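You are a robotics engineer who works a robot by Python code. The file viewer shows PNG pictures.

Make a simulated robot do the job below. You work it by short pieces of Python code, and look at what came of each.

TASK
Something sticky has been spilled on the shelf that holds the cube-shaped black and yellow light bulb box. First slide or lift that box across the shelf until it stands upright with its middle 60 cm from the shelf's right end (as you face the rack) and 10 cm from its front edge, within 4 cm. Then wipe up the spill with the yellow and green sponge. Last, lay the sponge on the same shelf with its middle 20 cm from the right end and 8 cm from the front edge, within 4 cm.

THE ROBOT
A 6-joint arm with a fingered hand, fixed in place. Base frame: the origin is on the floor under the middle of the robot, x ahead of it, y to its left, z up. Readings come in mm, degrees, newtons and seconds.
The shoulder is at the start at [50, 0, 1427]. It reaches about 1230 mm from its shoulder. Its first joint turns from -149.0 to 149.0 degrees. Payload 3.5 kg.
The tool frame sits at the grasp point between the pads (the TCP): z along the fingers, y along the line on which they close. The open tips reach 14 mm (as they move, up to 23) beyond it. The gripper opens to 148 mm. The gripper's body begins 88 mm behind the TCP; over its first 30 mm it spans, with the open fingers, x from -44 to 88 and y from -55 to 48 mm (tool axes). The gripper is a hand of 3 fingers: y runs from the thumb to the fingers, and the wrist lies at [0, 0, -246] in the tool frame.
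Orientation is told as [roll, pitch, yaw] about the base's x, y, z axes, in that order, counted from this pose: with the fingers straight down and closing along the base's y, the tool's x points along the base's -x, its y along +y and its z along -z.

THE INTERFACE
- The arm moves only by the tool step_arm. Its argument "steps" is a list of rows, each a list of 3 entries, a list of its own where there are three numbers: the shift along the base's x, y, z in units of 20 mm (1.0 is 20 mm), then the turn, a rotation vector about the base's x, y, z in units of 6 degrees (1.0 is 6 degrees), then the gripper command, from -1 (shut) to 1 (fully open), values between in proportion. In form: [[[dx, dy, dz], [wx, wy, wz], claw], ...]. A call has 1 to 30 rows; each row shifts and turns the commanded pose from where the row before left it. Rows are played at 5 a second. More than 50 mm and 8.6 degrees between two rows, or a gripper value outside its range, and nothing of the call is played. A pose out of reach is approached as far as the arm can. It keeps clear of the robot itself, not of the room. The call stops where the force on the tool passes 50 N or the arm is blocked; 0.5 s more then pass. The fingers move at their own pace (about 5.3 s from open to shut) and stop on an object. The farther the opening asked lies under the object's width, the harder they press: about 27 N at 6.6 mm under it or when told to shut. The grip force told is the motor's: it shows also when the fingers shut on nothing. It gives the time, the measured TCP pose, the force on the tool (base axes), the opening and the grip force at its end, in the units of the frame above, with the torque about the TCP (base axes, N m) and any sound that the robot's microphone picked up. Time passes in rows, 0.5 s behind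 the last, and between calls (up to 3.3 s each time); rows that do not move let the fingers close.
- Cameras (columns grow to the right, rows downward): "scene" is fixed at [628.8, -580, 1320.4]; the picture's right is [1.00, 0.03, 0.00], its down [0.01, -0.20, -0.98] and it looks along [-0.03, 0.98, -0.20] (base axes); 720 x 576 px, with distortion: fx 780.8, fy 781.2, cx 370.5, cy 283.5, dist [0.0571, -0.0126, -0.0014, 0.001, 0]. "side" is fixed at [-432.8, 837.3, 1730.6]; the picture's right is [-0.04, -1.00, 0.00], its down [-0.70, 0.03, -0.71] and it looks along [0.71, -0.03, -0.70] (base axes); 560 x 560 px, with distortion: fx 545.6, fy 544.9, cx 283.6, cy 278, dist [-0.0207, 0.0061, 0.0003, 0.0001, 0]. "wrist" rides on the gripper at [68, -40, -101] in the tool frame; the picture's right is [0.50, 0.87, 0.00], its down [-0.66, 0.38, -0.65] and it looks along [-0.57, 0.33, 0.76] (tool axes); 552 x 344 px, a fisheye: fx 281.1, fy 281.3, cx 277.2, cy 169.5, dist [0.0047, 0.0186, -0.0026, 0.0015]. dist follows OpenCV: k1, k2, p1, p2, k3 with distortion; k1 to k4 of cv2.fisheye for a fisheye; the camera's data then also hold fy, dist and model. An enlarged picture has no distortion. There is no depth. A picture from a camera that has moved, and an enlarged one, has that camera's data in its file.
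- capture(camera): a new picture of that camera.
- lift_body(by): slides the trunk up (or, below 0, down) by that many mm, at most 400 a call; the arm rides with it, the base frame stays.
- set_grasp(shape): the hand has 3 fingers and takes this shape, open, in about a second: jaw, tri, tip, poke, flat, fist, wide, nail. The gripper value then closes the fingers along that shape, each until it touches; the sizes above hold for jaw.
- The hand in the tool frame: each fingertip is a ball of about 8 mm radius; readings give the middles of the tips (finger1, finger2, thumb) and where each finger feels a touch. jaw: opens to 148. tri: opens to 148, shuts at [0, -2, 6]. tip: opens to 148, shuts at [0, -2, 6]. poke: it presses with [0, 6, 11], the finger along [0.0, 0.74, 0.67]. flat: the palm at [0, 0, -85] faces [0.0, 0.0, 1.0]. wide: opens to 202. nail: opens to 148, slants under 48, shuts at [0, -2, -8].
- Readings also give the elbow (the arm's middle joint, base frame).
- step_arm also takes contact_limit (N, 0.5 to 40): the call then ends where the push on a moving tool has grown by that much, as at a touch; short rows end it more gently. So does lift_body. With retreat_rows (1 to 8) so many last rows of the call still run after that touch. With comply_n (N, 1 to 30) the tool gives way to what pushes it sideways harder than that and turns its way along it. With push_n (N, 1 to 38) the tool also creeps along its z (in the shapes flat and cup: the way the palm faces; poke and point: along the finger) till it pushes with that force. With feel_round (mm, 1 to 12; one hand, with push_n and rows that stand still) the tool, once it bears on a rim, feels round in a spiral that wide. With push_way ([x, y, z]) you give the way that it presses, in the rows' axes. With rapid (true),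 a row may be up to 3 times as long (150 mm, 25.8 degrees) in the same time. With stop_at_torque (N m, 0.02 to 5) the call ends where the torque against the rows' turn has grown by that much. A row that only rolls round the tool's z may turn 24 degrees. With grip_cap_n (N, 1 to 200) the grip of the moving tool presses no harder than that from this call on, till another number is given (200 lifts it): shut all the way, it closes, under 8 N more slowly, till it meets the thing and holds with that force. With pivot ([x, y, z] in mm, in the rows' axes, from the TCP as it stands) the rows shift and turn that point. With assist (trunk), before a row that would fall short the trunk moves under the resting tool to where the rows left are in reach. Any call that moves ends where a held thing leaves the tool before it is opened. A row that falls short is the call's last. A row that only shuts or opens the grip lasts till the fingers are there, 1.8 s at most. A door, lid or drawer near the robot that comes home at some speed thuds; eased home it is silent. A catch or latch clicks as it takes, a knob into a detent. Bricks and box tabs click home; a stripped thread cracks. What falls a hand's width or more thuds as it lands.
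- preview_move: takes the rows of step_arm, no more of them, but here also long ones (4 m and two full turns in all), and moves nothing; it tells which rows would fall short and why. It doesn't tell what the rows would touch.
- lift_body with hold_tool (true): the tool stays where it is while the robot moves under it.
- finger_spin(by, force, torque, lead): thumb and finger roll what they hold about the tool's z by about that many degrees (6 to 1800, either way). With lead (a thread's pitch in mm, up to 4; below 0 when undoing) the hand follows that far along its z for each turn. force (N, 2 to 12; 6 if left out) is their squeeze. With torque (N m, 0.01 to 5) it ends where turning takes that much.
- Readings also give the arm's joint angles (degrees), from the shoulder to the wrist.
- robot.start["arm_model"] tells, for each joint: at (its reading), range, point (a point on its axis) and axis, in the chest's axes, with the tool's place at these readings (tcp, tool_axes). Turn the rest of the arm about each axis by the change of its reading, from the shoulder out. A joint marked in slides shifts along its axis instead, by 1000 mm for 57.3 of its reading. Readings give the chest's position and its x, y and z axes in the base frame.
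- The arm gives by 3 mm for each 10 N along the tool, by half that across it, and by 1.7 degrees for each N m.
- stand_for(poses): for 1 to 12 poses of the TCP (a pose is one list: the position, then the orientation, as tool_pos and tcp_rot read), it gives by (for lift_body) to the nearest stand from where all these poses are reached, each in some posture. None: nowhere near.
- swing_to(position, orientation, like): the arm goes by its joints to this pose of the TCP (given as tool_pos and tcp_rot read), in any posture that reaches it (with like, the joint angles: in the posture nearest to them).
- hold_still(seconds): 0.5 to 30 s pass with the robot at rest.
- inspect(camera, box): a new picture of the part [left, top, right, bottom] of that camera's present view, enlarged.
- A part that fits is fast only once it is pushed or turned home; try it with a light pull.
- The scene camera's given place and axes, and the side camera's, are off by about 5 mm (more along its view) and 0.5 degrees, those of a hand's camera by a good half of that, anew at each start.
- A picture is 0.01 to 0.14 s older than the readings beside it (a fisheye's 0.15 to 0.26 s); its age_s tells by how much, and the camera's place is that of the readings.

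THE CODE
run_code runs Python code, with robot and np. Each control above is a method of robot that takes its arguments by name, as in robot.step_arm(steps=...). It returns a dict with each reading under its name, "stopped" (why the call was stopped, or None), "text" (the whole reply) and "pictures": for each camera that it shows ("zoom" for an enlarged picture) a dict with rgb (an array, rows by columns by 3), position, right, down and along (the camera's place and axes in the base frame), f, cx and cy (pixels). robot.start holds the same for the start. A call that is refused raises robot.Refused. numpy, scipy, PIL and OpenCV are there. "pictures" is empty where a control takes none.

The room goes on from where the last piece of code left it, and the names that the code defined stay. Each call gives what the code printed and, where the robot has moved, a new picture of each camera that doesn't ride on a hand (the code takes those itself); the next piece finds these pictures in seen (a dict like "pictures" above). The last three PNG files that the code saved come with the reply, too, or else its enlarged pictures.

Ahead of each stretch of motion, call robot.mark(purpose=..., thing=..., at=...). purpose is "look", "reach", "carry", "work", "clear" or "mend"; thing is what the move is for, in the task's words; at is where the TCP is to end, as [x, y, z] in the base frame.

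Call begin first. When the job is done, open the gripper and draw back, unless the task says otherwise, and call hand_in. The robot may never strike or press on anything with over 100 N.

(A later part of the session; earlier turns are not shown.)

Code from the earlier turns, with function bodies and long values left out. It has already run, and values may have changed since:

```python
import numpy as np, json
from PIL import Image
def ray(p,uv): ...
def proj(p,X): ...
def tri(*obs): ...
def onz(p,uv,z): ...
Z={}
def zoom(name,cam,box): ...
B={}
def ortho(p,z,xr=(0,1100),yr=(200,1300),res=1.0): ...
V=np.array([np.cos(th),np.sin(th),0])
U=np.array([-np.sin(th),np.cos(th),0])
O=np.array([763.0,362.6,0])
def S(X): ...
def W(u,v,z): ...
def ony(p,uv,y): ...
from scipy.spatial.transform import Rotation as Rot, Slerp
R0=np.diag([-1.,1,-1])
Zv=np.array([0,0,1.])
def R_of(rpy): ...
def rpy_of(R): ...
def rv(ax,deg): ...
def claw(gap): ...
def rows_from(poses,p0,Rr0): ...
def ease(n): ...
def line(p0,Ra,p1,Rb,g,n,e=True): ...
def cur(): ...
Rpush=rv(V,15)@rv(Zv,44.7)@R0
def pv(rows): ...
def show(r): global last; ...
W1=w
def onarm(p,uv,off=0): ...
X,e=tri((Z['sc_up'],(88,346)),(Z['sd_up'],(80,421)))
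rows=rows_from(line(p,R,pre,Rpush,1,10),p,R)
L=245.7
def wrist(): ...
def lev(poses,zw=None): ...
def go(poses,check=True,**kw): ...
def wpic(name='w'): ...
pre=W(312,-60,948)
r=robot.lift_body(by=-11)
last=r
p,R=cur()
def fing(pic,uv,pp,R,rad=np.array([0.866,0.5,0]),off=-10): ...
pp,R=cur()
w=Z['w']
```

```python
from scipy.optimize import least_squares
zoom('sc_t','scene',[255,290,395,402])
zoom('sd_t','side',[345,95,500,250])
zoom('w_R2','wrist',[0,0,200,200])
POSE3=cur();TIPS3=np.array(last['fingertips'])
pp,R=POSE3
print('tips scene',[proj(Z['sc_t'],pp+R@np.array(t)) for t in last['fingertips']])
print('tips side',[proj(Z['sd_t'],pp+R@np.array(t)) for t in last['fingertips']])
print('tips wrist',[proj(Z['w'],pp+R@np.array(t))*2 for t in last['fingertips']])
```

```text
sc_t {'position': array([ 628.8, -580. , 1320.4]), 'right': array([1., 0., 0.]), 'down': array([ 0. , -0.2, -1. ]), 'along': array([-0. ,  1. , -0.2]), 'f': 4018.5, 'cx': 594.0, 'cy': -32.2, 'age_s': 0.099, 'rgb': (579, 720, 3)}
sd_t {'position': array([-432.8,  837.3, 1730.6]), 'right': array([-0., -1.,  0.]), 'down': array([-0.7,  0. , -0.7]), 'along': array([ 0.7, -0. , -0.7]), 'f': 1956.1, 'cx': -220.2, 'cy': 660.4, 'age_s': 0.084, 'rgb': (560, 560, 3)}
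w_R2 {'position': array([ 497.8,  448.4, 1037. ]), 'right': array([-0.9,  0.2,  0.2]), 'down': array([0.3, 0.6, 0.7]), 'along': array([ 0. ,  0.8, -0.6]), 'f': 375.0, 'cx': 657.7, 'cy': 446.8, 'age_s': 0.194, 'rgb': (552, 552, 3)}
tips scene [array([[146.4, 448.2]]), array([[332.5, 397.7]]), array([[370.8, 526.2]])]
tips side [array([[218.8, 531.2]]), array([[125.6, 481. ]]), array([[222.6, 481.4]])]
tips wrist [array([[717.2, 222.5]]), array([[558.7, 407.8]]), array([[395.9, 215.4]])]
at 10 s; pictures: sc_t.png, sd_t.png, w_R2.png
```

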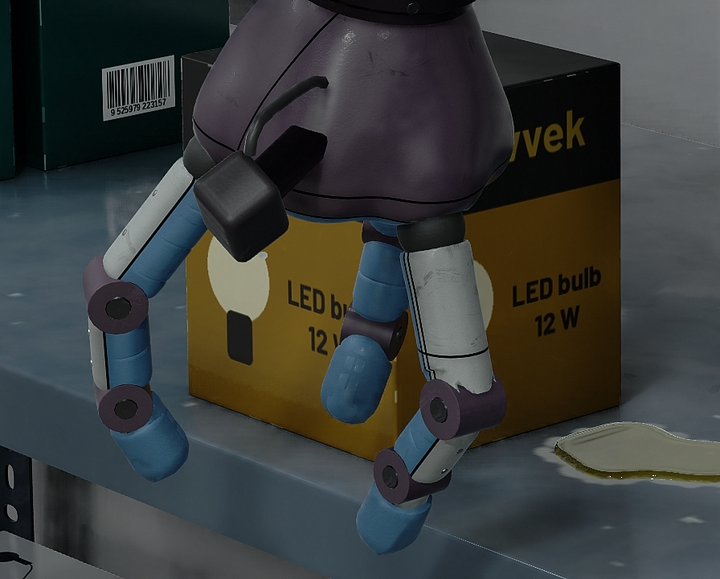

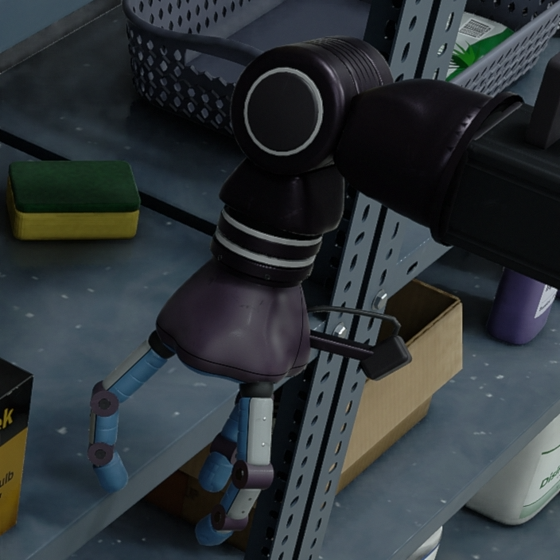

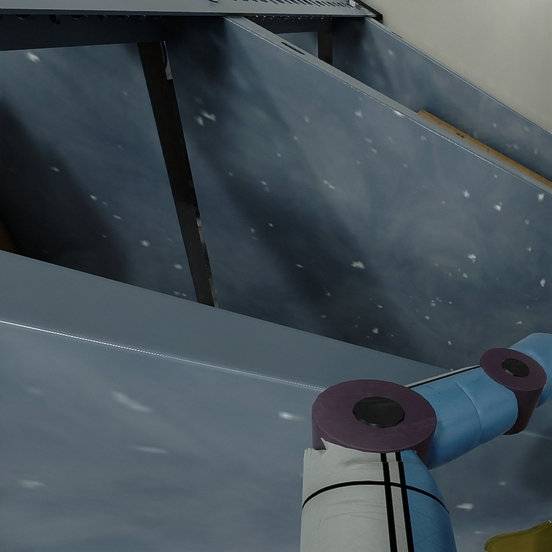

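```python
obs=[]
def add(n,*l):
    for cam,pic,uv in l: obs.append((n,cam,Z[pic],np.array(uv,float)))
add('FLt',('c','sc_box',(75,124)),('d','sd_box',(290,290)),('w','w_near',(533,401)),('w','w_box1',(431,214)))
add('FLb',('c','sc_box',(81,440)),('d','sd_box',(275,522)),('w','w_near',(432,195)),('w','w_box1',(288,56)))
add('FRt',('c','sc_box',(270,177)),('d','sd_box',(471,160)),('w','w_box',(337,308)))
add('FRb',('c','sc_box',(274,509)),('d','sd_box',(444,394)),('w','w_box',(236,138)))
add('BRt',('c','sc_box',(482,131)),('d','sd_box',(276,60)),('w','w_box',(312,433)))
add('BRb',('c','sc_box',(482,450)),('w','w_box',(228,260)),('w','w_near',(215,258)))
add('BLt',('c','sc_box',(281,85)),('d','sd_box',(94,179)))
add('FRm',('c','sc_box',(272,288)),('d','sd_box',(462,241)),('w','w_box',(296,245)),('w','w_near',(329,329)))
add('FLm',('c','sc_box',(77,231)),('d','sd_box',(286,371)),('w','w_near',(493,319)),('w','w_box1',(368,149)))
add('bolt',('c','sc_R',(261,327)),('d','sd_R',(352,290)),('w','w_R',(175,138)),('w','w_R1',(264,237)))
add('bolt2',('c','sc_R',(371,371)),('d','sd_R',(411,244)),('w','w_R',(72,161)),('w','w_R1',(137,254)))
add('edge',('c','sc_R',(232,273)),('d','sd_R',(331,277)),('w','w_R',(208,160)),('w','w_R1',(304,278)))
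add('slot',('c','sc_R',(171,286)),('d','sd_R',(287,333)),('w','w_R',(278,125)),('w','w_R1',(397,226)))
add('s1',('c','sc_sp',(178,274)),('d','sd_sp',(400,290)),('w','w_sp',(268,222)))
add('s2',('c','sc_sp',(435,277)),('d','sd_sp',(378,212)),('w','w_sp',(203,296)))
add('s3',('c','sc_sp',(358,165)),('d','sd_sp',(170,213)))
add('s1b',('c','sc_sp',(176,392)),('d','sd_sp',(390,348)),('w','w_sp',(270,171)))
add('ubolt',('c','sc_up',(500,281)),('d','sd_up',(456,167)))
add('lip',('c','sc_up',(464,312)),('d','sd_up',(418,207)))
add('tagBR',('c','sc_up',(230,387)),('d','sd_up',(247,378)))
add('t0',('c','sc_t',(160,452)),('d','sd_t',(209,532)))
add('t1',('c','sc_t',(350,395)),('d','sd_t',(115,478)))
add('t2',('c','sc_t',(386,527)),('d','sd_t',(213,479)))
known={'t%d'%i:POSE3[0]+POSE3[1]@TIPS3[i] for i in range(3)}
def corr(p,c):
    M=np.stack([p['right'],p['down'],p['along']],1);q=dict(p)
    q['position']=p['position']+M@c[:3];M2=M@Rot.from_rotvec(np.radians(c[3:])).as_matrix()
    q['right'],q['down'],q['along']=M2.T;return q
def BA():
    names=sorted({o[0] for o in obs})
    X0=np.array([tri(*[(o[2],o[3]) for o in obs if o[0]==n])[0] for n in names])
    wk=sorted({tuple(o[2]['position']) for o in obs if o[1]=='w'})
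    nc=18+6*len(wk)
    def res(x):
        C={k:x[6*i:6*i+6] for i,k in enumerate('cdw')};E=x[18:nc].reshape(-1,6);X=x[nc:].reshape(-1,3);out=[]
        for n,cam,p,uv in obs:
            c=C[cam]+(E[wk.index(tuple(p['position']))] if cam=='w' else 0)
            o,d=ray(corr(p,c),uv);e=X[names.index(n)]-o;out+=list((e-d*(d@e))/(1.5 if n[0]=='s' and n!='slot' else 0.6))
        for n,k in known.items(): out+=list((X[names.index(n)]-k)/1.2)
        out+=list(C['c']/[3,3,6,.35,.35,.35])+list(C['d']/[3,3,6,.35,.35,.35])+list(C['w']/[2,2,3,.2,.2,.2])+list((E/[.7,.7,.7,.15,.15,.15]).ravel())
        return np.array(out)
    f=least_squares(res,np.r_[np.zeros(nc),X0.ravel()],loss='soft_l1')
    C={k:f.x[6*i:6*i+6] for i,k in enumerate('cdw')}
    return C,dict(zip(names,f.x[nc:].reshape(-1,3))),f
C,PT,f=BA()
print(f.cost,{k:np.round(v,2).tolist() for k,v in C.items()})
for k,v in PT.items(): print(k,v,S(v))
```

```text
20.99775889358393 {'c': [0.67, 0.2, -4.14, 0.03, -0.21, 0.27], 'd': [0.66, -1.66, 2.0, -0.11, 0.27, 0.01], 'w': [-0.38, -1.13, 2.36, -0.07, -0.22, -0.05]}
BLt [ 510.6  786.5 1025.4] [ 478.9  118.7 1025.4]
BRb [587.3 709.6 906.9] [370.2 119.2 906.9]
BRt [ 588.1  709.8 1025.2] [ 369.8  119.9 1025.2]
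FLb [440.9 717.8 908.8] [479.1  20.9 908.8]
FLm [442.1 717.1 986.2] [477.7  21.3 986.2]
FLt [ 442.2  717.8 1024.6] [ 478.2   21.8 1024.6]
FRb [518.1 640.6 907. ] [369.9  21.5 907. ]
FRm [519.1 640.3 986. ] [369.  22. 986.]
FRt [ 518.5  640.7 1025. ] [ 369.7   21.8 1025. ]
bolt [742.2 370.7 890. ] [ 20.4  -9.1 890. ]
bolt2 [783.1 329.3 890.4] [-37.8  -9.1 890.4]
edge [731.2 387.5 906.9] [ 40.1  -5.1 906.9]
lip [ 732.   386.9 1279.7] [  39.1   -4.9 1279.7]
s1 [843.5 505.6 937.6] [ 45.1 157.8 937.6]
s1b [844.9 505.8 907.6] [ 44.1 158.9 907.6]
s2 [907.3 504.8 938.6] [ -0.4 202.5 938.6]
s3 [909.6 598.2 938.2] [ 64.4 269.9 938.2]
slot [706.6 413.2 889.9] [ 75.6  -4.5 889.9]
t0 [458.9 533.7 948.3] [335.6 -95.8 948.3]
t1 [509.7 583.1 950.3] [334.9 -24.9 950.3]
t2 [526.8 515.  932.7] [274.5 -60.7 932.7]
tagBR [ 638.   481.7 1242.7] [ 172.6   -5.  1242.7]
ubolt [ 744.1  369.  1292.7] [  17.8   -8.9 1292.7]
at 10 s; pictures: none, as the robot has not moved
```

```python
O=O-1.5*U-5.5*V;ZS=907
print(O,S((PT['FLt']+PT['FRt']+PT['BLt']+PT['BRt'])/4))
Rpush=rv(V,21)@rv(Zv,44.7)@R0
tgt=W(328,76,944)
robot.mark(purpose='reach',thing='black and yellow light bulb box',at=[float(x) for x in tgt])
r=robot.lift_body(by=-13);last=r
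p,R=cur()
go(line(p,R,tgt,Rpush,claw(66),10))
zoom('sc_a','scene',[250,130,470,410])
wpic()
```

```text
[760.1 357.7   0. ] [ 425.6   76.1 1025.1]
stopped None | t 13.2 | pos [582.2, 642.3, 943.1] S [327.5  73.7 943.1] rot [20.9, 0.2, 44.8] | wrist S [ 239.7   74.7 1172.9]
time: 13.2
tool_pos: [582.2, 642.3, 943.1]
tcp_rot: [20.9, 0.2, 44.8]
contact_force: [-0.2, -0.3, 0.3]
ft_torque: [0.03, 0.02, -0.02]
finger_gap: 66.1
grip_force: 0.0
shape: jaw
fingertips: [[35.0, 21.3, 5.6], [-34.6, 21.0, 5.4], [0.7, -41.4, 5.8]]
joint angles: [-44.4, 0.0, 11.2, 11.2, 20.8, -90.3, -90.3]
elbow: [574.5, 513.7, 1172.3]
joints allow a turn about the tool's z of: [260.0, -80.0]
trunk travel left (down, up): [-688.0, 282.0]
chest position: [-0.2, -0.3, 1172.4]
chest axes: [[1.0, 0.0, 0.0], [0.0, 1.0, -0.0002], [0.0, 0.0002, 1.0]]
sc_a {'position': array([ 628.8, -580. , 1320.4]), 'right': array([1., 0., 0.]), 'down': array([ 0. , -0.2, -1. ]), 'along': array([-0. ,  1. , -0.2]), 'f': 1617.4, 'cx': 381.7, 'cy': 316.8, 'age_s': 0.104, 'rgb': (579, 720, 3)}
at 13 s; pictures: scene, side, sc_a.png, w.png
```

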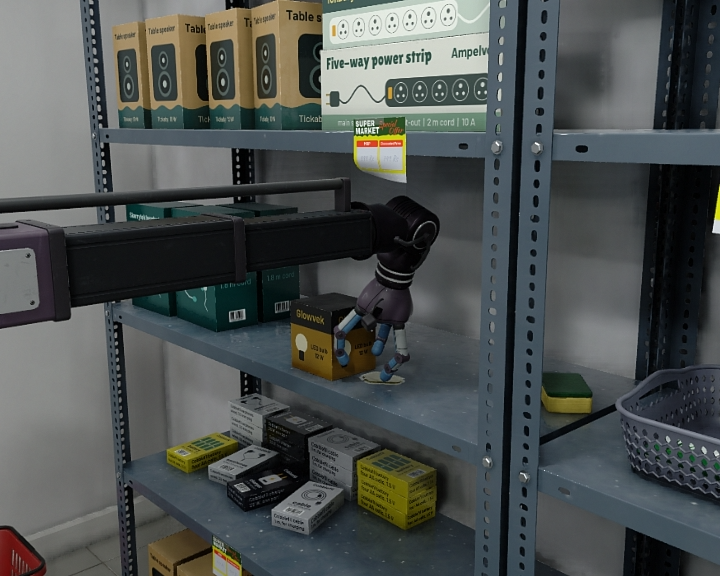

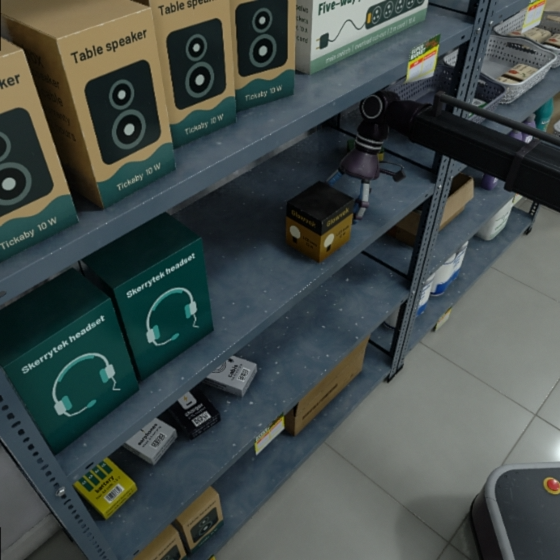

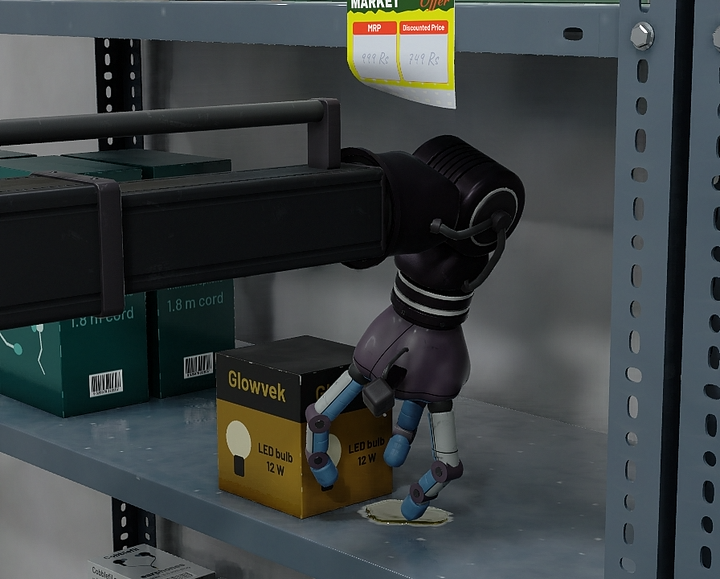

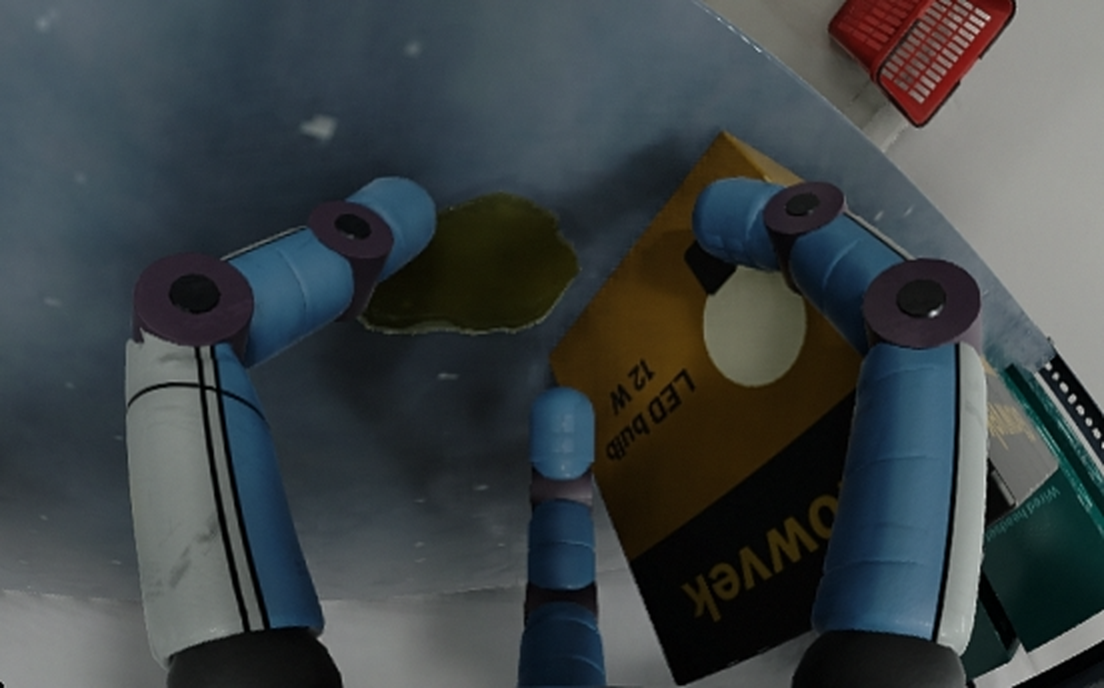

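```python
Z['w4']=Z['w']
add('FRb',('w','w4',(725/2-.25,130/2-.25)));add('BRb',('w','w4',(550/2-.25,358/2-.25)));add('BRt',('w','w4',(678/2-.25,686/2-.25)));add('FRt',('w','w4',(1016/2-.25,506/2-.25)));add('FLt',('w','w4',(1058/2,468/2)))
C,PT,f=BA()
print(f.cost,{k:np.round(v,2).tolist() for k,v in C.items()})
for k,v in PT.items(): print(k,v,S(v))
w=corr(Z['w4'],C['w'])
SP=np.array([onz(w,np.array(u)/2,ZS) for u in [(358,322),(385,333),(440,331),(500,333),(545,318),(580,266),(558,222),(520,194),(475,196),(440,210)]])
print([S(x) for x in SP])
w=corr(Z['w_box'],C['w'])
print('spill',[S(onz(w,u,ZS)) for u in [(89,260),(100,272),(120,276),(160,262),(190,259),(204,245),(203,218),(180,211),(135,212),(120,230),(95,248)]])
```

```text
23.829650796750506 {'c': [0.35, -0.04, -4.5, 0.01, -0.18, 0.28], 'd': [0.58, -2.19, 1.8, -0.13, 0.27, 0.0], 'w': [0.08, -1.71, 2.68, -0.11, -0.28, -0.03]}
BLt [ 510.9  786.6 1025.3] [ 480.2  124.5 1025.3]
BRb [587.9 710.2 906.7] [371.7 125.5 906.7]
BRt [ 588.6  710.  1024.9] [ 371.1  125.8 1024.9]
FLb [441.1 717.9 908.7] [480.5  26.6 908.7]
FLm [442.3 717.2 986.1] [479.1  27.  986.1]
FLt [ 442.4  717.9 1024.8] [ 479.6   27.5 1024.8]
FRb [518.2 640.5 907. ] [371.2  27.  907. ]
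FRm [519.3 640.4 985.9] [370.4  27.6 985.9]
FRt [ 518.7  640.8 1024.8] [ 371.1   27.6 1024.8]
bolt [742.4 370.7 889.8] [ 21.7  -3.5 889.8]
bolt2 [783.3 329.3 890.2] [-36.5  -3.5 890.2]
edge [731.4 387.5 906.7] [ 41.5   0.5 906.7]
lip [ 732.3  387.  1279.7] [  40.4    0.8 1279.7]
s1 [843.8 505.6 937.4] [ 46.3 163.5 937.4]
s1b [845.3 505.8 907.4] [ 45.4 164.7 907.4]
s2 [907.6 504.8 938.4] [  0.8 208.3 938.4]
s3 [910.  598.2 937.9] [ 65.6 275.7 937.9]
slot [706.8 413.2 889.8] [ 77.    1.2 889.8]
t0 [459.  533.7 948.3] [337.  -90.2 948.3]
t1 [509.9 583.1 950.2] [336.3 -19.3 950.2]
t2 [526.9 515.  932.7] [275.9 -55.1 932.7]
tagBR [ 638.3  481.8 1242.7] [ 173.9    0.7 1242.7]
ubolt [ 744.4  369.  1292.7] [  19.2   -3.2 1292.7]
[array([299.8, 122.2, 907. ]), array([309.4, 125.3, 907. ]), array([326.3, 121.1, 907. ]), array([346.6, 118.2, 907. ]), array([358.7, 108.4, 907. ]), array([357.9,  85.1, 907. ]), array([341.7,  72.4, 907. ]), array([326.4,  67.5, 907. ]), array([315.2,  71.7, 907. ]), array([308.2,  78.3, 907. ])]
spill [array([290.2, 104.6, 907. ]), array([296.2, 117.1, 907. ]), array([307.9, 123.9, 907. ]), array([331.6, 117.2, 907. ]), array([349.1, 119. , 907. ]), array([356.9, 108.7, 907. ]), array([355.6,  85.4, 907. ]), array([342.7,  76.2, 907. ]), array([317.7,  70.5, 907. ]), array([309. ,  83.3, 907. ]), array([294.2,  94.9, 907. ])]
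at 13 s; pictures: none, as the robot has not moved
```

```python
def trap(n,a=3):
    v=np.minimum(1,np.minimum(np.arange(1,n+1),np.arange(n,0,-1))/(a+1));return np.cumsum(v)/v.sum()
tgt=W(516,100,943.5)
robot.mark(purpose='work',thing='black and yellow light bulb box',at=[float(x) for x in tgt])
p,R=cur()
go([(p+(tgt-p)*t,R,claw(66)) for t in trap(22,4)])
zoom('sc_a','scene',[190,230,430,410])
zoom('sd_a','side',[200,170,360,330])
wpic()
```

```text
stopped None | t 17.9 | pos [468.8, 795.9, 943.2] S [516.4 101.2 943.2] rot [20.9, 0.1, 44.7] | wrist S [ 428.7  101.6 1173. ]
time: 17.9
tool_pos: [468.8, 795.9, 943.2]
tcp_rot: [20.9, 0.1, 44.7]
contact_force: [-0.5, -0.4, 0.1]
ft_torque: [0.01, 0.03, 0.03]
finger_gap: 66.1
grip_force: 0.1
shape: jaw
fingertips: [[35.6, 20.4, 6.1], [-35.3, 19.6, 5.6], [0.7, -41.4, 5.8]]
touch: [[47.2, 36.8, -8.1], -, -]
joint angles: [-56.8, 0.0, 12.6, 12.6, 20.5, -85.9, -78.7]
elbow: [476.8, 650.9, 1173.5]
joints allow a turn about the tool's z of: [250.0, -90.0]
trunk travel left (down, up): [-688.0, 282.0]
chest position: [-0.3, -0.3, 1172.4]
chest axes: [[1.0, 0.0, 0.0001], [0.0, 1.0, -0.0002], [-0.0001, 0.0002, 1.0]]
sc_a {'position': array([ 628.8, -580. , 1320.4]), 'right': array([1., 0., 0.]), 'down': array([ 0. , -0.2, -1. ]), 'along': array([-0. ,  1. , -0.2]), 'f': 2347.5, 'cx': 541.2, 'cy': 179.6, 'age_s': 0.079, 'rgb': (579, 720, 3)}
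sd_a {'position': array([-432.8,  837.3, 1730.6]), 'right': array([-0., -1.,  0.]), 'down': array([-0.7,  0. , -0.7]), 'along': array([ 0.7, -0. , -0.7]), 'f': 1904.6, 'cx': 292.5, 'cy': 378.1, 'age_s': 0.097, 'rgb': (560, 560, 3)}
at 18 s; pictures: scene, side, sc_a.png, sd_a.png, w.png
```

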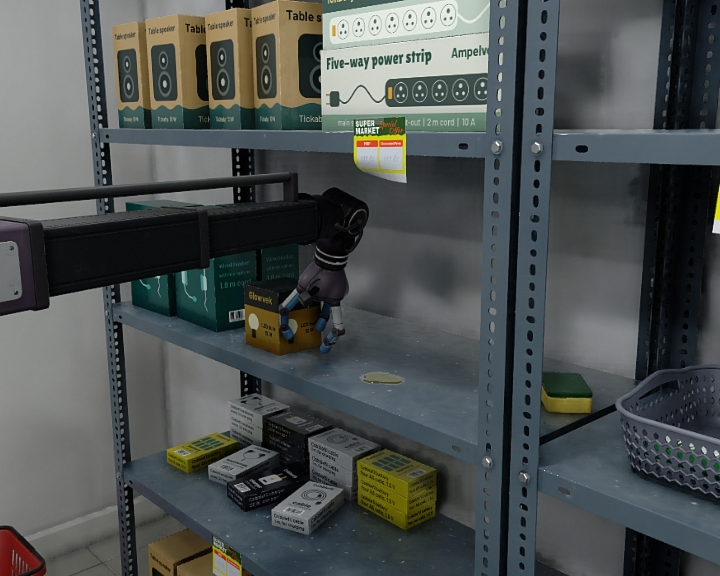

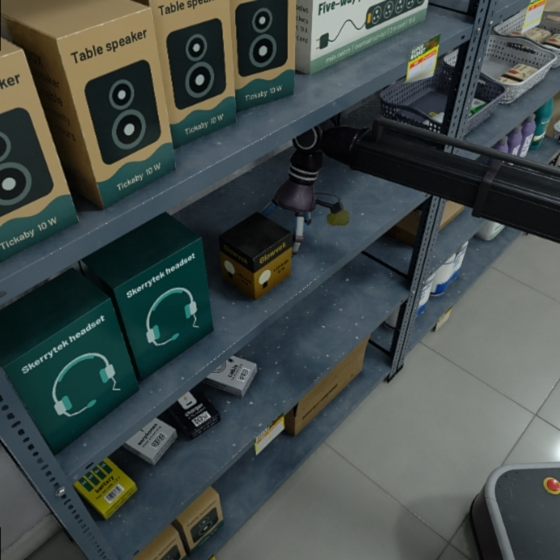

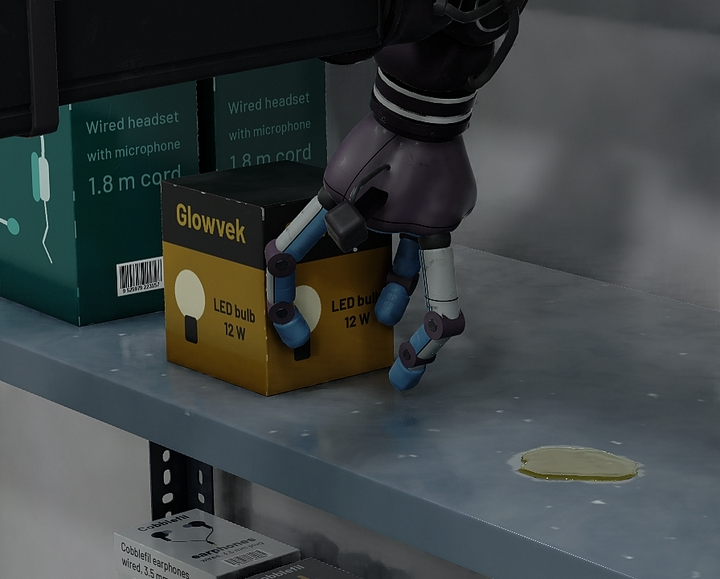

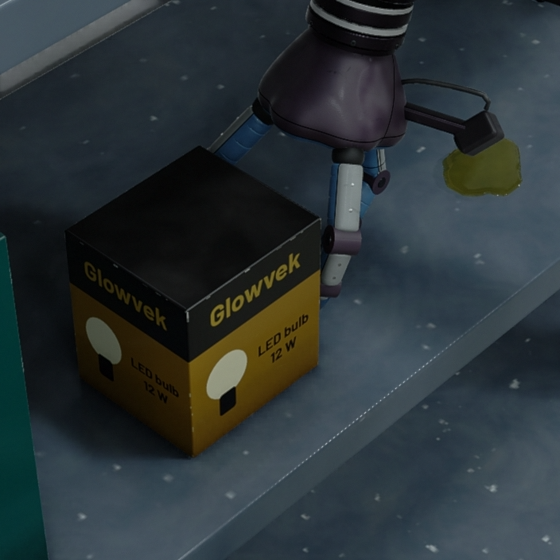

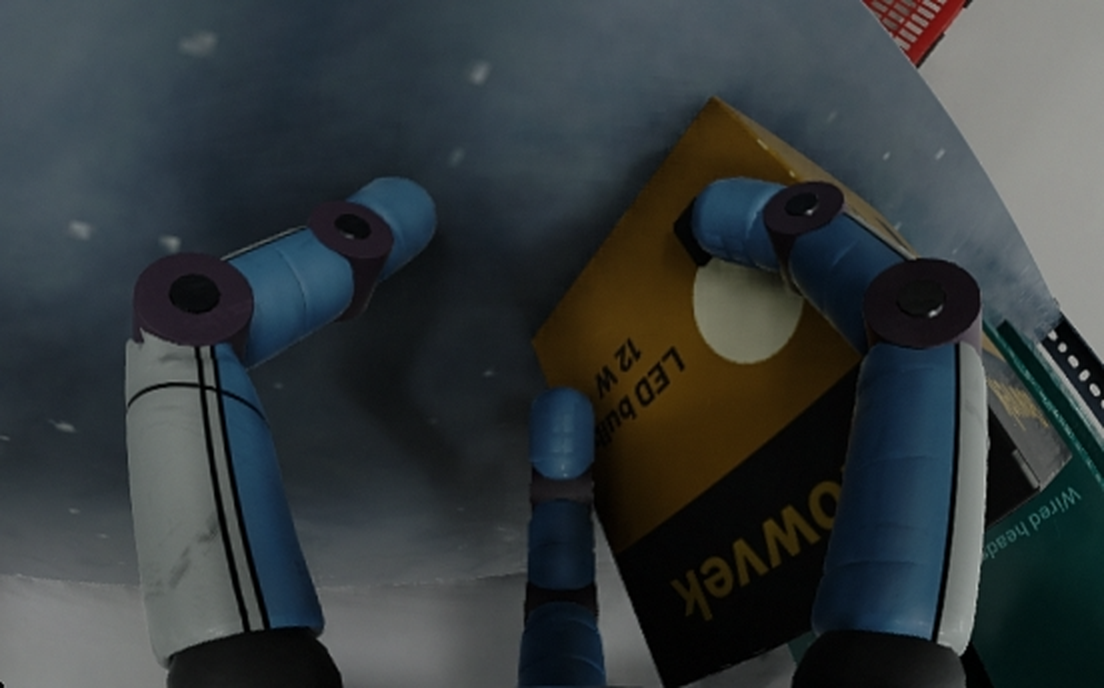

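```python
a,b=corr(Z['sc_a'],C['c']),corr(Z['sd_a'],C['d'])
for u1,u2 in [((162,182),(189,311)),((262,207),(321,218)),((167,362),(193,457)),((268,396),(318,366))]:
    X,e=tri((a,u1),(b,u2));print(S(X),e)
cs=[S(onz(b,u,1025)) for u in [(189,311),(321,218),(199,146),(66,230)]];print(cs,np.mean(cs,0))
from PIL import ImageDraw
def rr(cx,cy,ang,l,wd,z,rad=7):
    pts=[]
    for k,(sx,sy) in enumerate([(1,1),(-1,1),(-1,-1),(1,-1)]):
        for t in np.linspace(0,90,5):
            aa=np.radians(90*k+t);pts.append([sx*(l/2-rad)+rad*np.cos(aa),sy*(wd/2-rad)+rad*np.sin(aa),0])
    pts=np.array(pts+pts[:1])@rv(Zv,ang).T+[cx,cy,z];return pts
def over(pic,polys,name):
    im=Image.fromarray(pic['rgb']);d=ImageDraw.Draw(im)
    for P in polys: d.line([tuple(x) for x in proj(pic,P)],fill=(255,0,0),width=1)
    im.save(name)
SPG=(877,552,88.6,95,65)
for n,k in [('sc_sp','c'),('sd_sp','d'),('w_sp','w')]:
    over(corr(Z[n],C[k]),[rr(*SPG,907),rr(*SPG,938)],'ov_'+n+'.png')
```

```text
[ 654.4   49.5 1025. ] [0.1, 0.1]
[ 547.3   49.4 1025.5] [0.1, 0.1]
[655.9  49.9 907.5] [1.1, 1.1]
[547.8  49.5 907.4] [0.4, 0.4]
[array([ 654.3,   49.7, 1025. ]), array([ 546.8,   49.9, 1025. ]), array([ 547.1,  148.4, 1025. ]), array([ 654. ,  149.2, 1025. ])] [ 600.5   99.3 1025. ]
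at 18 s; pictures: ov_sc_sp.png, ov_sd_sp.png, ov_w_sp.png
```

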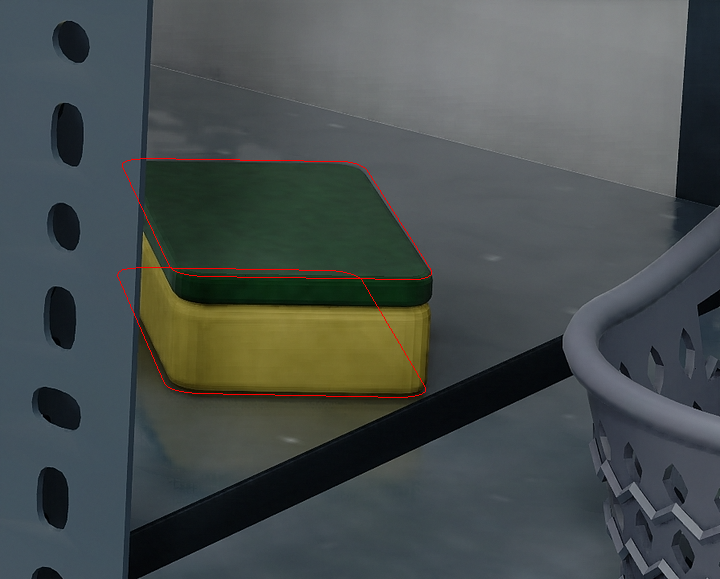

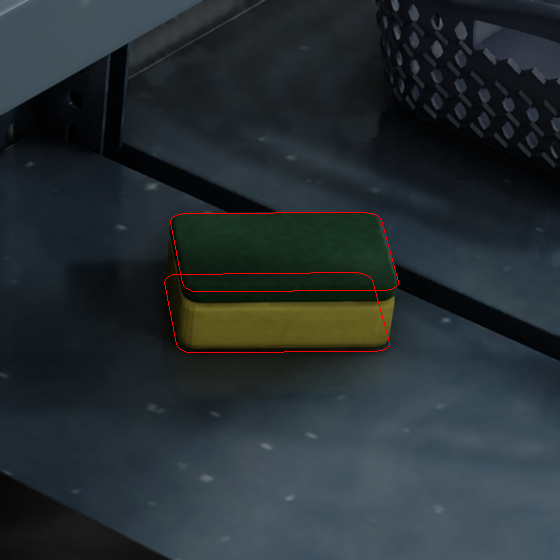

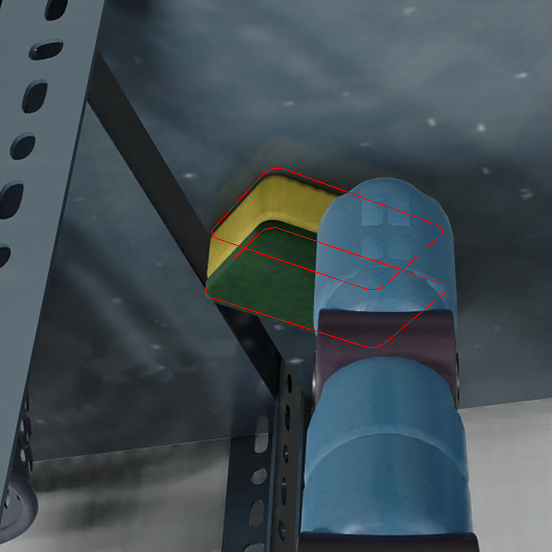

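```python
from scipy.interpolate import CubicSpline, PchipInterpolator
SH=np.array([50,0,0.])
def Rt(tilt,dr,yaw):
    d=np.array([np.cos(np.radians(dr)),np.sin(np.radians(dr)),0]);return rv(np.cross(d,Zv),tilt)@rv(Zv,yaw)@R0
def spheres(p,R,gap):
    r=gap/2+8;out=[]
    k1=62+(r-41)*0.15;k2=56+(r-41)*0.55
    for i,a in enumerate([30,150,270]):
        e=np.array([np.cos(np.radians(a)),np.sin(np.radians(a)),0])
        for rr_,z,s_ in [(r,6,8.5),((r+k2)/2,-5,8.5),(k2,-17,11),((k1+k2)/2,-33,9),(k1,-50,13),(48,-70,11)]: out.append(('f%d'%i,p+R@(e*rr_+[0,0,z]),s_))
    out+=[('palm',p+R@[0,0,-110],50),('cam',p+R@[75,-44,-110],22),('neck',p+R@[0,0,-180],42)]
    w=p-L*R[:,2];d=w-SH;d[2]=0;d/=np.linalg.norm(d);n=np.cross(Zv,d)
    out+=[('wr',w+22*n,38),('wr',w-22*n,38),('ring',w-97*d,43)]
    for t in range(124,420,8): out.append(('rod',w-t*d+[0,0,67],8))
    for t in range(120,380,10): out.append(('tube',w-t*d,33))
    return out
def dbox(x,lo,hi):
    q=np.maximum(np.array(lo)-x,x-np.array(hi));return np.linalg.norm(np.maximum(q,0))+min(q.max(),0)
SPG=(877.3,552.5,88.6,95,64)
def clear(poses,sponge=True):
    best={}
    for i,(p,R,g) in enumerate(poses):
        for n,X,r in spheres(p,R,(g+1)*74):
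            x=S(X);D={'shelf':dbox(x,[-900,0,870],[1160,400,907]),'upper':dbox(x,[-900,0,1279.5],[1160,400,1310]),'tag':dbox(x,[173,-1,1242],[287,16,1330]),'post':dbox(x,[-60,-3,0],[42,42,2000]),'box':dbox(x,[547,49,907],[655,149,1025]),'spill':dbox(x,[288,66,907],[362,127,910]),'basket':dbox(x,[-400,20,907],[-80,390,1010])}
            if sponge: D['sponge']=dbox(rv(Zv,-SPG[2])@(X-[SPG[0],SPG[1],0]),[-47.5,-32.5,907],[47.5,32.5,938])
            for k,d in D.items():
                if k not in best or d-r<best[k][0]: best[k]=(round(float(d-r),1),n,i)
    return best
G=np.array([877.1,543.8,0]);print(S(G))
def keypath(keys,n,zw,a=3):
    keys=np.array(keys,float);tt=keys[:,0];f=CubicSpline(tt,keys[:,1:],bc_type='natural');out=[]
    for t in trap(n,a)*tt[-1]:
        u,v,ti,dr,yw,gap=f(t);R=Rt(ti,dr,yw);out.append((W(u,v,zw)+L*R[:,2],R,claw(gap)))
    return out
w0=S(wrist())
keys=[[0,w0[0],w0[1],20.9,134.7,44.7,66],[1,365,84,26,115,37,72],[2,275,58,30,70,21,92],[3,185,68,30,26,6,106],[3.8,130,112,27,6,-1.4,108]]
path=keypath(keys,20,w0[2])
path=[(p,R,claw(66) if i<3 else claw(108)) for i,(p,R,g) in enumerate(path)]
print(clear(path[2:]),S(path[-1][0]),path[-1][0])
p,R=cur();rows=rows_from(path,p,R)
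print(max(np.linalg.norm(r[0])*20 for r in rows),max(np.linalg.norm(r[1])*6 for r in rows))
print(robot.preview_move(steps=rows)['text'])
for ti in [0,1,2,3]:
    Rg=Rt(ti,0,-1.4);print(ti,robot.preview_move(steps=rows_from(lev([(G,Rg,0)]),p,R))['text'])
```

```text
[ 50.  214.1   0. ]
{'shelf': (2.0, 'f2', 1), 'upper': (33.2, 'rod', 17), 'tag': (19.0, 'rod', 15), 'post': (56.3, 'wr', 17), 'box': (10.5, 'f0', 1), 'spill': (7.0, 'f2', 5), 'basket': (86.5, 'f2', 17), 'sponge': (5.3, 'f2', 14)} [ 60.3 199.1 953.8] [859.2 540.5 953.8]
44.23730972912083 6.102894154234724
every row is in reach
fingertips at the last pose, as now bent (base frame): [[831.0, 563.0, 934.0], [894.0, 560.0, 966.0], [862.0, 501.0, 947.0]]
0 would fall short: row 1 (row 1: the arm can't take that pose from this posture; short by 420.0 mm and 44.0 degrees; no clear posture reaches the last pose from here; with assist the robot looks for a place from which the rows are in reach)
fingertips at the last pose, as now bent (base frame): [[843.0, 566.0, 921.0], [913.0, 564.0, 922.0], [877.0, 504.0, 922.0]]
1 would fall short: row 1 (row 1: the arm can't take that pose from this posture; short by 420.0 mm and 44.0 degrees; no clear posture reaches the last pose from here; with assist the robot looks for a place from which the rows are in reach)
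fingertips at the last pose, as now bent (base frame): [[843.0, 566.0, 921.0], [913.0, 564.0, 922.0], [877.0, 504.0, 922.0]]
2 would fall short: row 1 (row 1: the arm can't take that pose from this posture; short by 432.0 mm and 46.0 degrees; no clear posture reaches the last pose from here; with assist the robot looks for a place from which the rows are in reach)
fingertips at the last pose, as now bent (base frame): [[843.0, 566.0, 920.0], [913.0, 564.0, 923.0], [877.0, 504.0, 922.0]]
3 would fall short: row 1 (row 1: the arm can't take that pose from this posture; short by 432.0 mm and 46.0 degrees; another posture of the arm reaches the last pose; with assist the robot looks for a place from which the rows are in reach)
fingertips at the last pose, as now bent (base frame): [[843.0, 566.0, 920.0], [913.0, 564.0, 924.0], [877.0, 504.0, 922.0]]
at 18 s; pictures: scene, side
```

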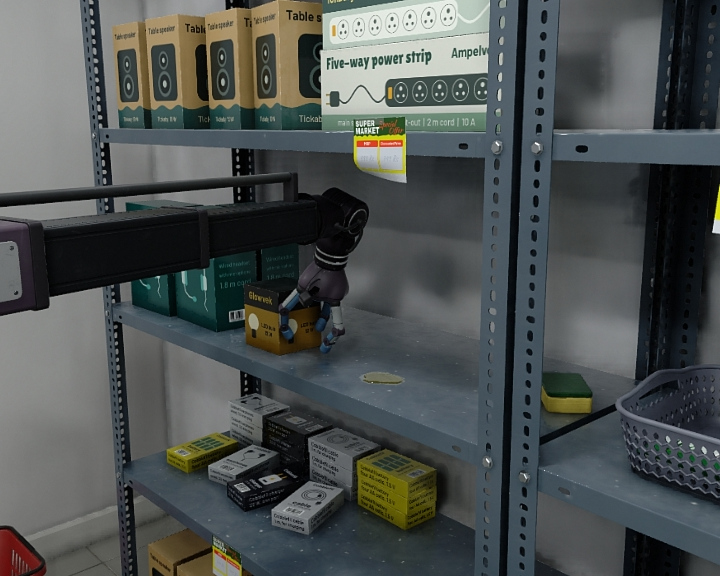

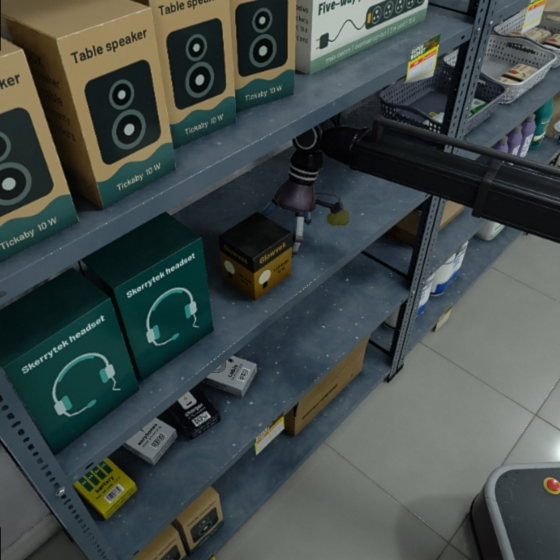

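```python
keys=[[0,w0[0],w0[1],20.9,134.7,44.7,66],[1,365,84,27,115,37,66],[2,275,56,32,66,21,80],[3,185,66,31,17,6,100],[3.8,131,116,27,0,-1.4,108]]
path=keypath(keys,20,w0[2])
path=[(p,R,max(g,claw(66))) for p,R,g in path]
print(clear(path[1:]),S(path[-1][0]),path[-1][0],[round((g+1)*74) for _,_,g in path])
def final(p0,t0,t1,zw,n=10,Gx=None,yaw=-1.4):
    Gx=G if Gx is None else Gx;out=[]
    for t in trap(n,2):
        R=Rt(t0+(t1-t0)*t,0,yaw);q=p0+(Gx-p0)*min(1,t/0.45)
        out.append((np.array([q[0],q[1],zw+L*R[2,2]]),R,claw(108)))
    return out
p,R=cur()
for t1 in [2,3,4]:
    fp=final(path[-1][0],27,t1,w0[2])
    print(t1,robot.preview_move(steps=rows_from(path+fp,p,R))['text'])
print(clear(final(path[-1][0],27,3,1177.5)))
```

```text
{'shelf': (8.4, 'f2', 0), 'upper': (32.4, 'rod', 18), 'tag': (16.8, 'rod', 16), 'post': (52.9, 'cam', 18), 'box': (4.7, 'f0', 0), 'spill': (26.7, 'f2', 6), 'basket': (79.0, 'f2', 18), 'sponge': (16.1, 'f2', 14)} [ 52.5 195.3 953.8] [862.  532.4 953.8] [66, 66, 66, 66, 66, 66, 68, 71, 74, 78, 83, 87, 92, 97, 100, 103, 105, 107, 108, 108]
2 every row is in reach
fingertips at the last pose, as now bent (base frame): [[843.0, 566.0, 920.0], [913.0, 564.0, 923.0], [877.0, 504.0, 922.0]]
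3 every row is in reach
fingertips at the last pose, as now bent (base frame): [[843.0, 566.0, 920.0], [913.0, 564.0, 924.0], [877.0, 504.0, 922.0]]
4 every row is in reach
fingertips at the last pose, as now bent (base frame): [[843.0, 566.0, 920.0], [913.0, 564.0, 925.0], [877.0, 504.0, 922.0]]
{'shelf': (4.8, 'f0', 5), 'upper': (27.0, 'rod', 1), 'tag': (20.5, 'rod', 0), 'post': (14.9, 'tube', 9), 'box': (387.4, 'wr', 0), 'spill': (166.6, 'f0', 0), 'basket': (72.8, 'f2', 9), 'sponge': (9.3, 'f0', 4)}
at 18 s; pictures: scene, side
```

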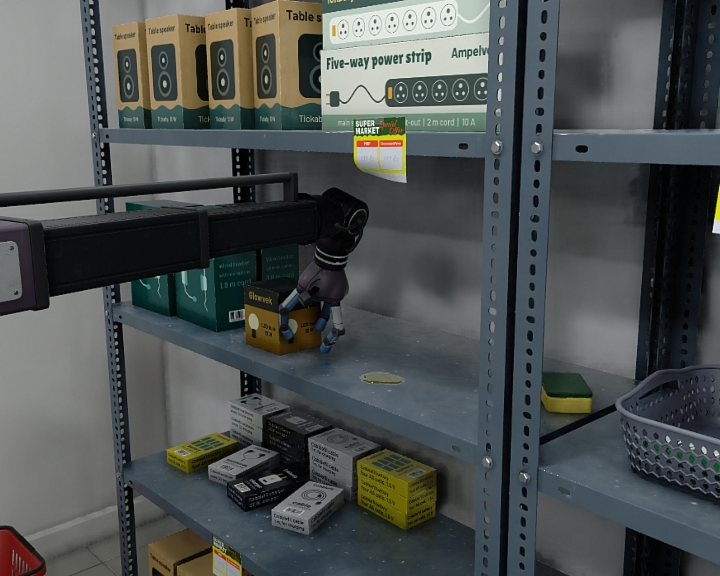

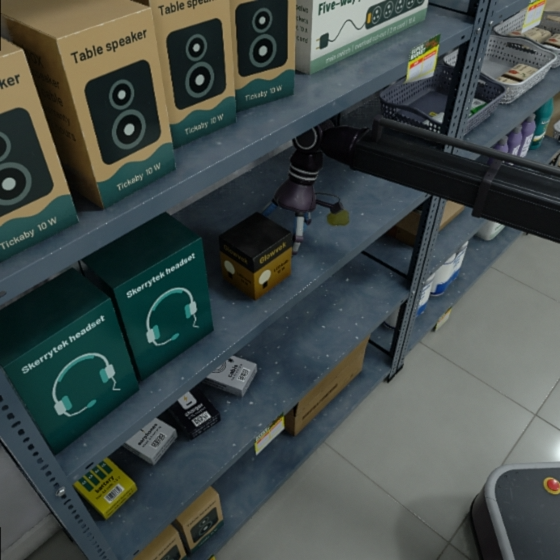

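```python
path=[(p,R,claw(66) if i<8 else claw(108)) for i,(p,R,g) in enumerate(path)]
robot.mark(purpose='reach',thing='yellow and green sponge',at=[877.1,543.8,932.0])
go(path)
zoom('sc_a','scene',[340,120,680,440])
zoom('sd_a','side',[310,30,490,210])
wpic('w5')
```

```text
stopped None | t 22.2 | pos [861.5, 534.5, 955.0] S [ 54.4 196.4 955. ] rot [0.6, -27.4, -1.6] | wrist S [ 134.5  116.4 1173.4]
time: 22.2
tool_pos: [861.5, 534.5, 955.0]
tcp_rot: [0.6, -27.4, -1.6]
contact_force: [1.0, 0.0, 0.3]
ft_torque: [0.02, 0.0, 0.03]
finger_gap: 104.7
grip_force: 0.0
shape: jaw
fingertips: [[53.0, 30.8, 6.0], [-52.5, 31.1, 5.9], [0.6, -62.8, 5.6]]
joint angles: [-37.4, 0.0, 12.6, 12.6, -17.5, -68.6, -47.9]
elbow: [669.6, 473.1, 1174.0]
joints allow a turn about the tool's z of: [220.0, -120.0]
trunk travel left (down, up): [-688.0, 282.0]
chest position: [-0.2, -0.3, 1172.3]
chest axes: [[1.0, 0.0, 0.0], [0.0, 1.0, -0.0001], [0.0, 0.0001, 1.0]]
sc_a {'position': array([ 628.8, -580. , 1320.4]), 'right': array([1., 0., 0.]), 'down': array([ 0. , -0.2, -1. ]), 'along': array([-0. ,  1. , -0.2]), 'f': 1416.0, 'cx': 109.6, 'cy': 295.3, 'age_s': 0.103, 'rgb': (579, 720, 3)}
sd_a {'position': array([-432.8,  837.3, 1730.6]), 'right': array([-0., -1.,  0.]), 'down': array([-0.7,  0. , -0.7]), 'along': array([ 0.7, -0. , -0.7]), 'f': 1679.1, 'cx': -80.5, 'cy': 769.5, 'age_s': 0.088, 'rgb': (560, 560, 3)}
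at 22 s; pictures: scene, side, sc_a.png, sd_a.png, w5.png
```

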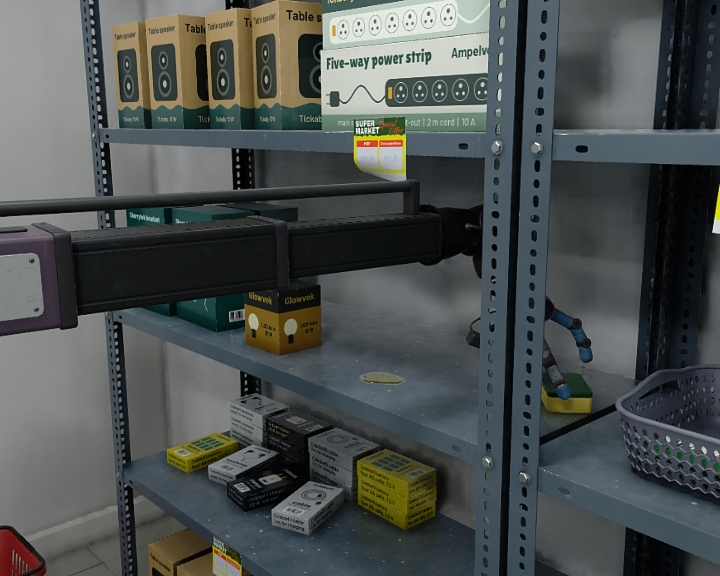

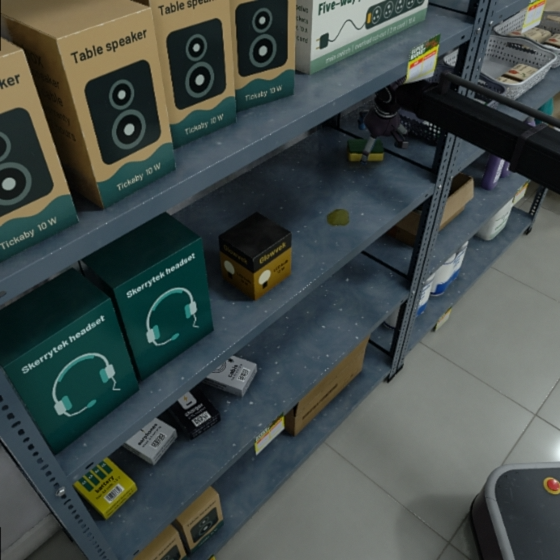

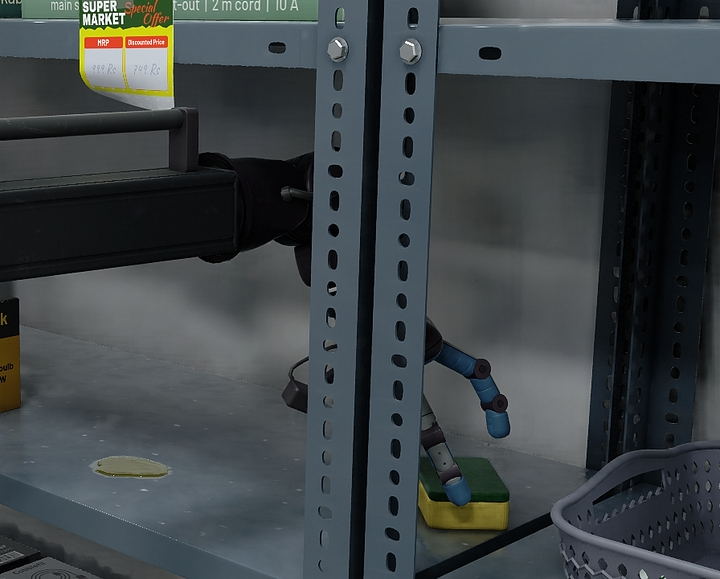

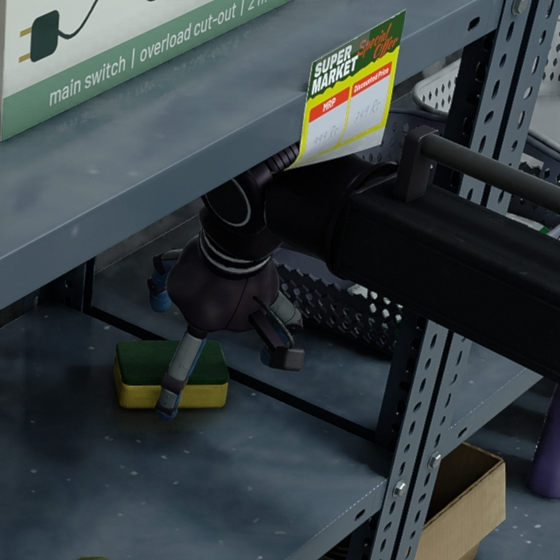

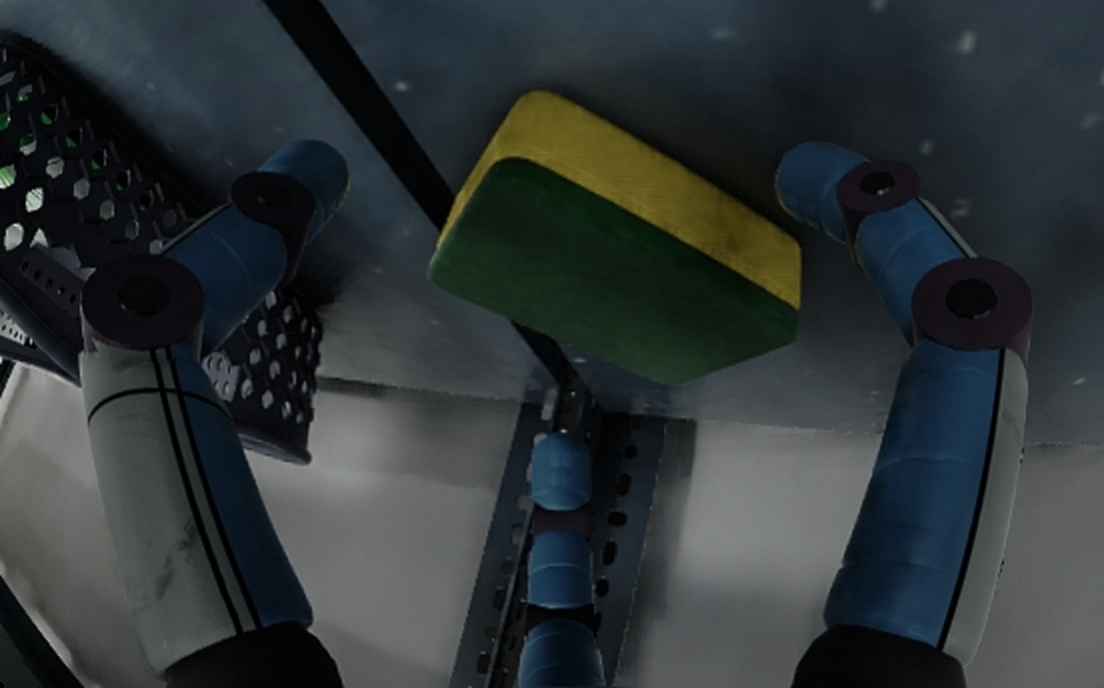

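```python
zoom('w_sp5','wrist',[190,20,430,220])
over(corr(Z['w_sp5'],C['w']),[rr(*SPG,907),rr(*SPG,937)],'ov.png')
pp,R=cur();print([proj(corr(Z['w5'],C['w']),pp+R@np.array(t))*2 for t in last['fingertips']])
```

```text
w_sp5 {'position': array([ 752.9,  496.8, 1013.7]), 'right': array([-0.4,  0.9, -0.2]), 'down': array([0.3, 0.4, 0.9]), 'along': array([ 0.9,  0.3, -0.4]), 'f': 538.1, 'cx': 190.5, 'cy': 398.3, 'age_s': 0.198, 'rgb': (552, 552, 3)}
[array([[803.9, 189.7]]), array([[559.1, 459.2]]), array([[305.1, 184.3]])]
at 22 s; pictures: w_sp5.png, ov.png
```

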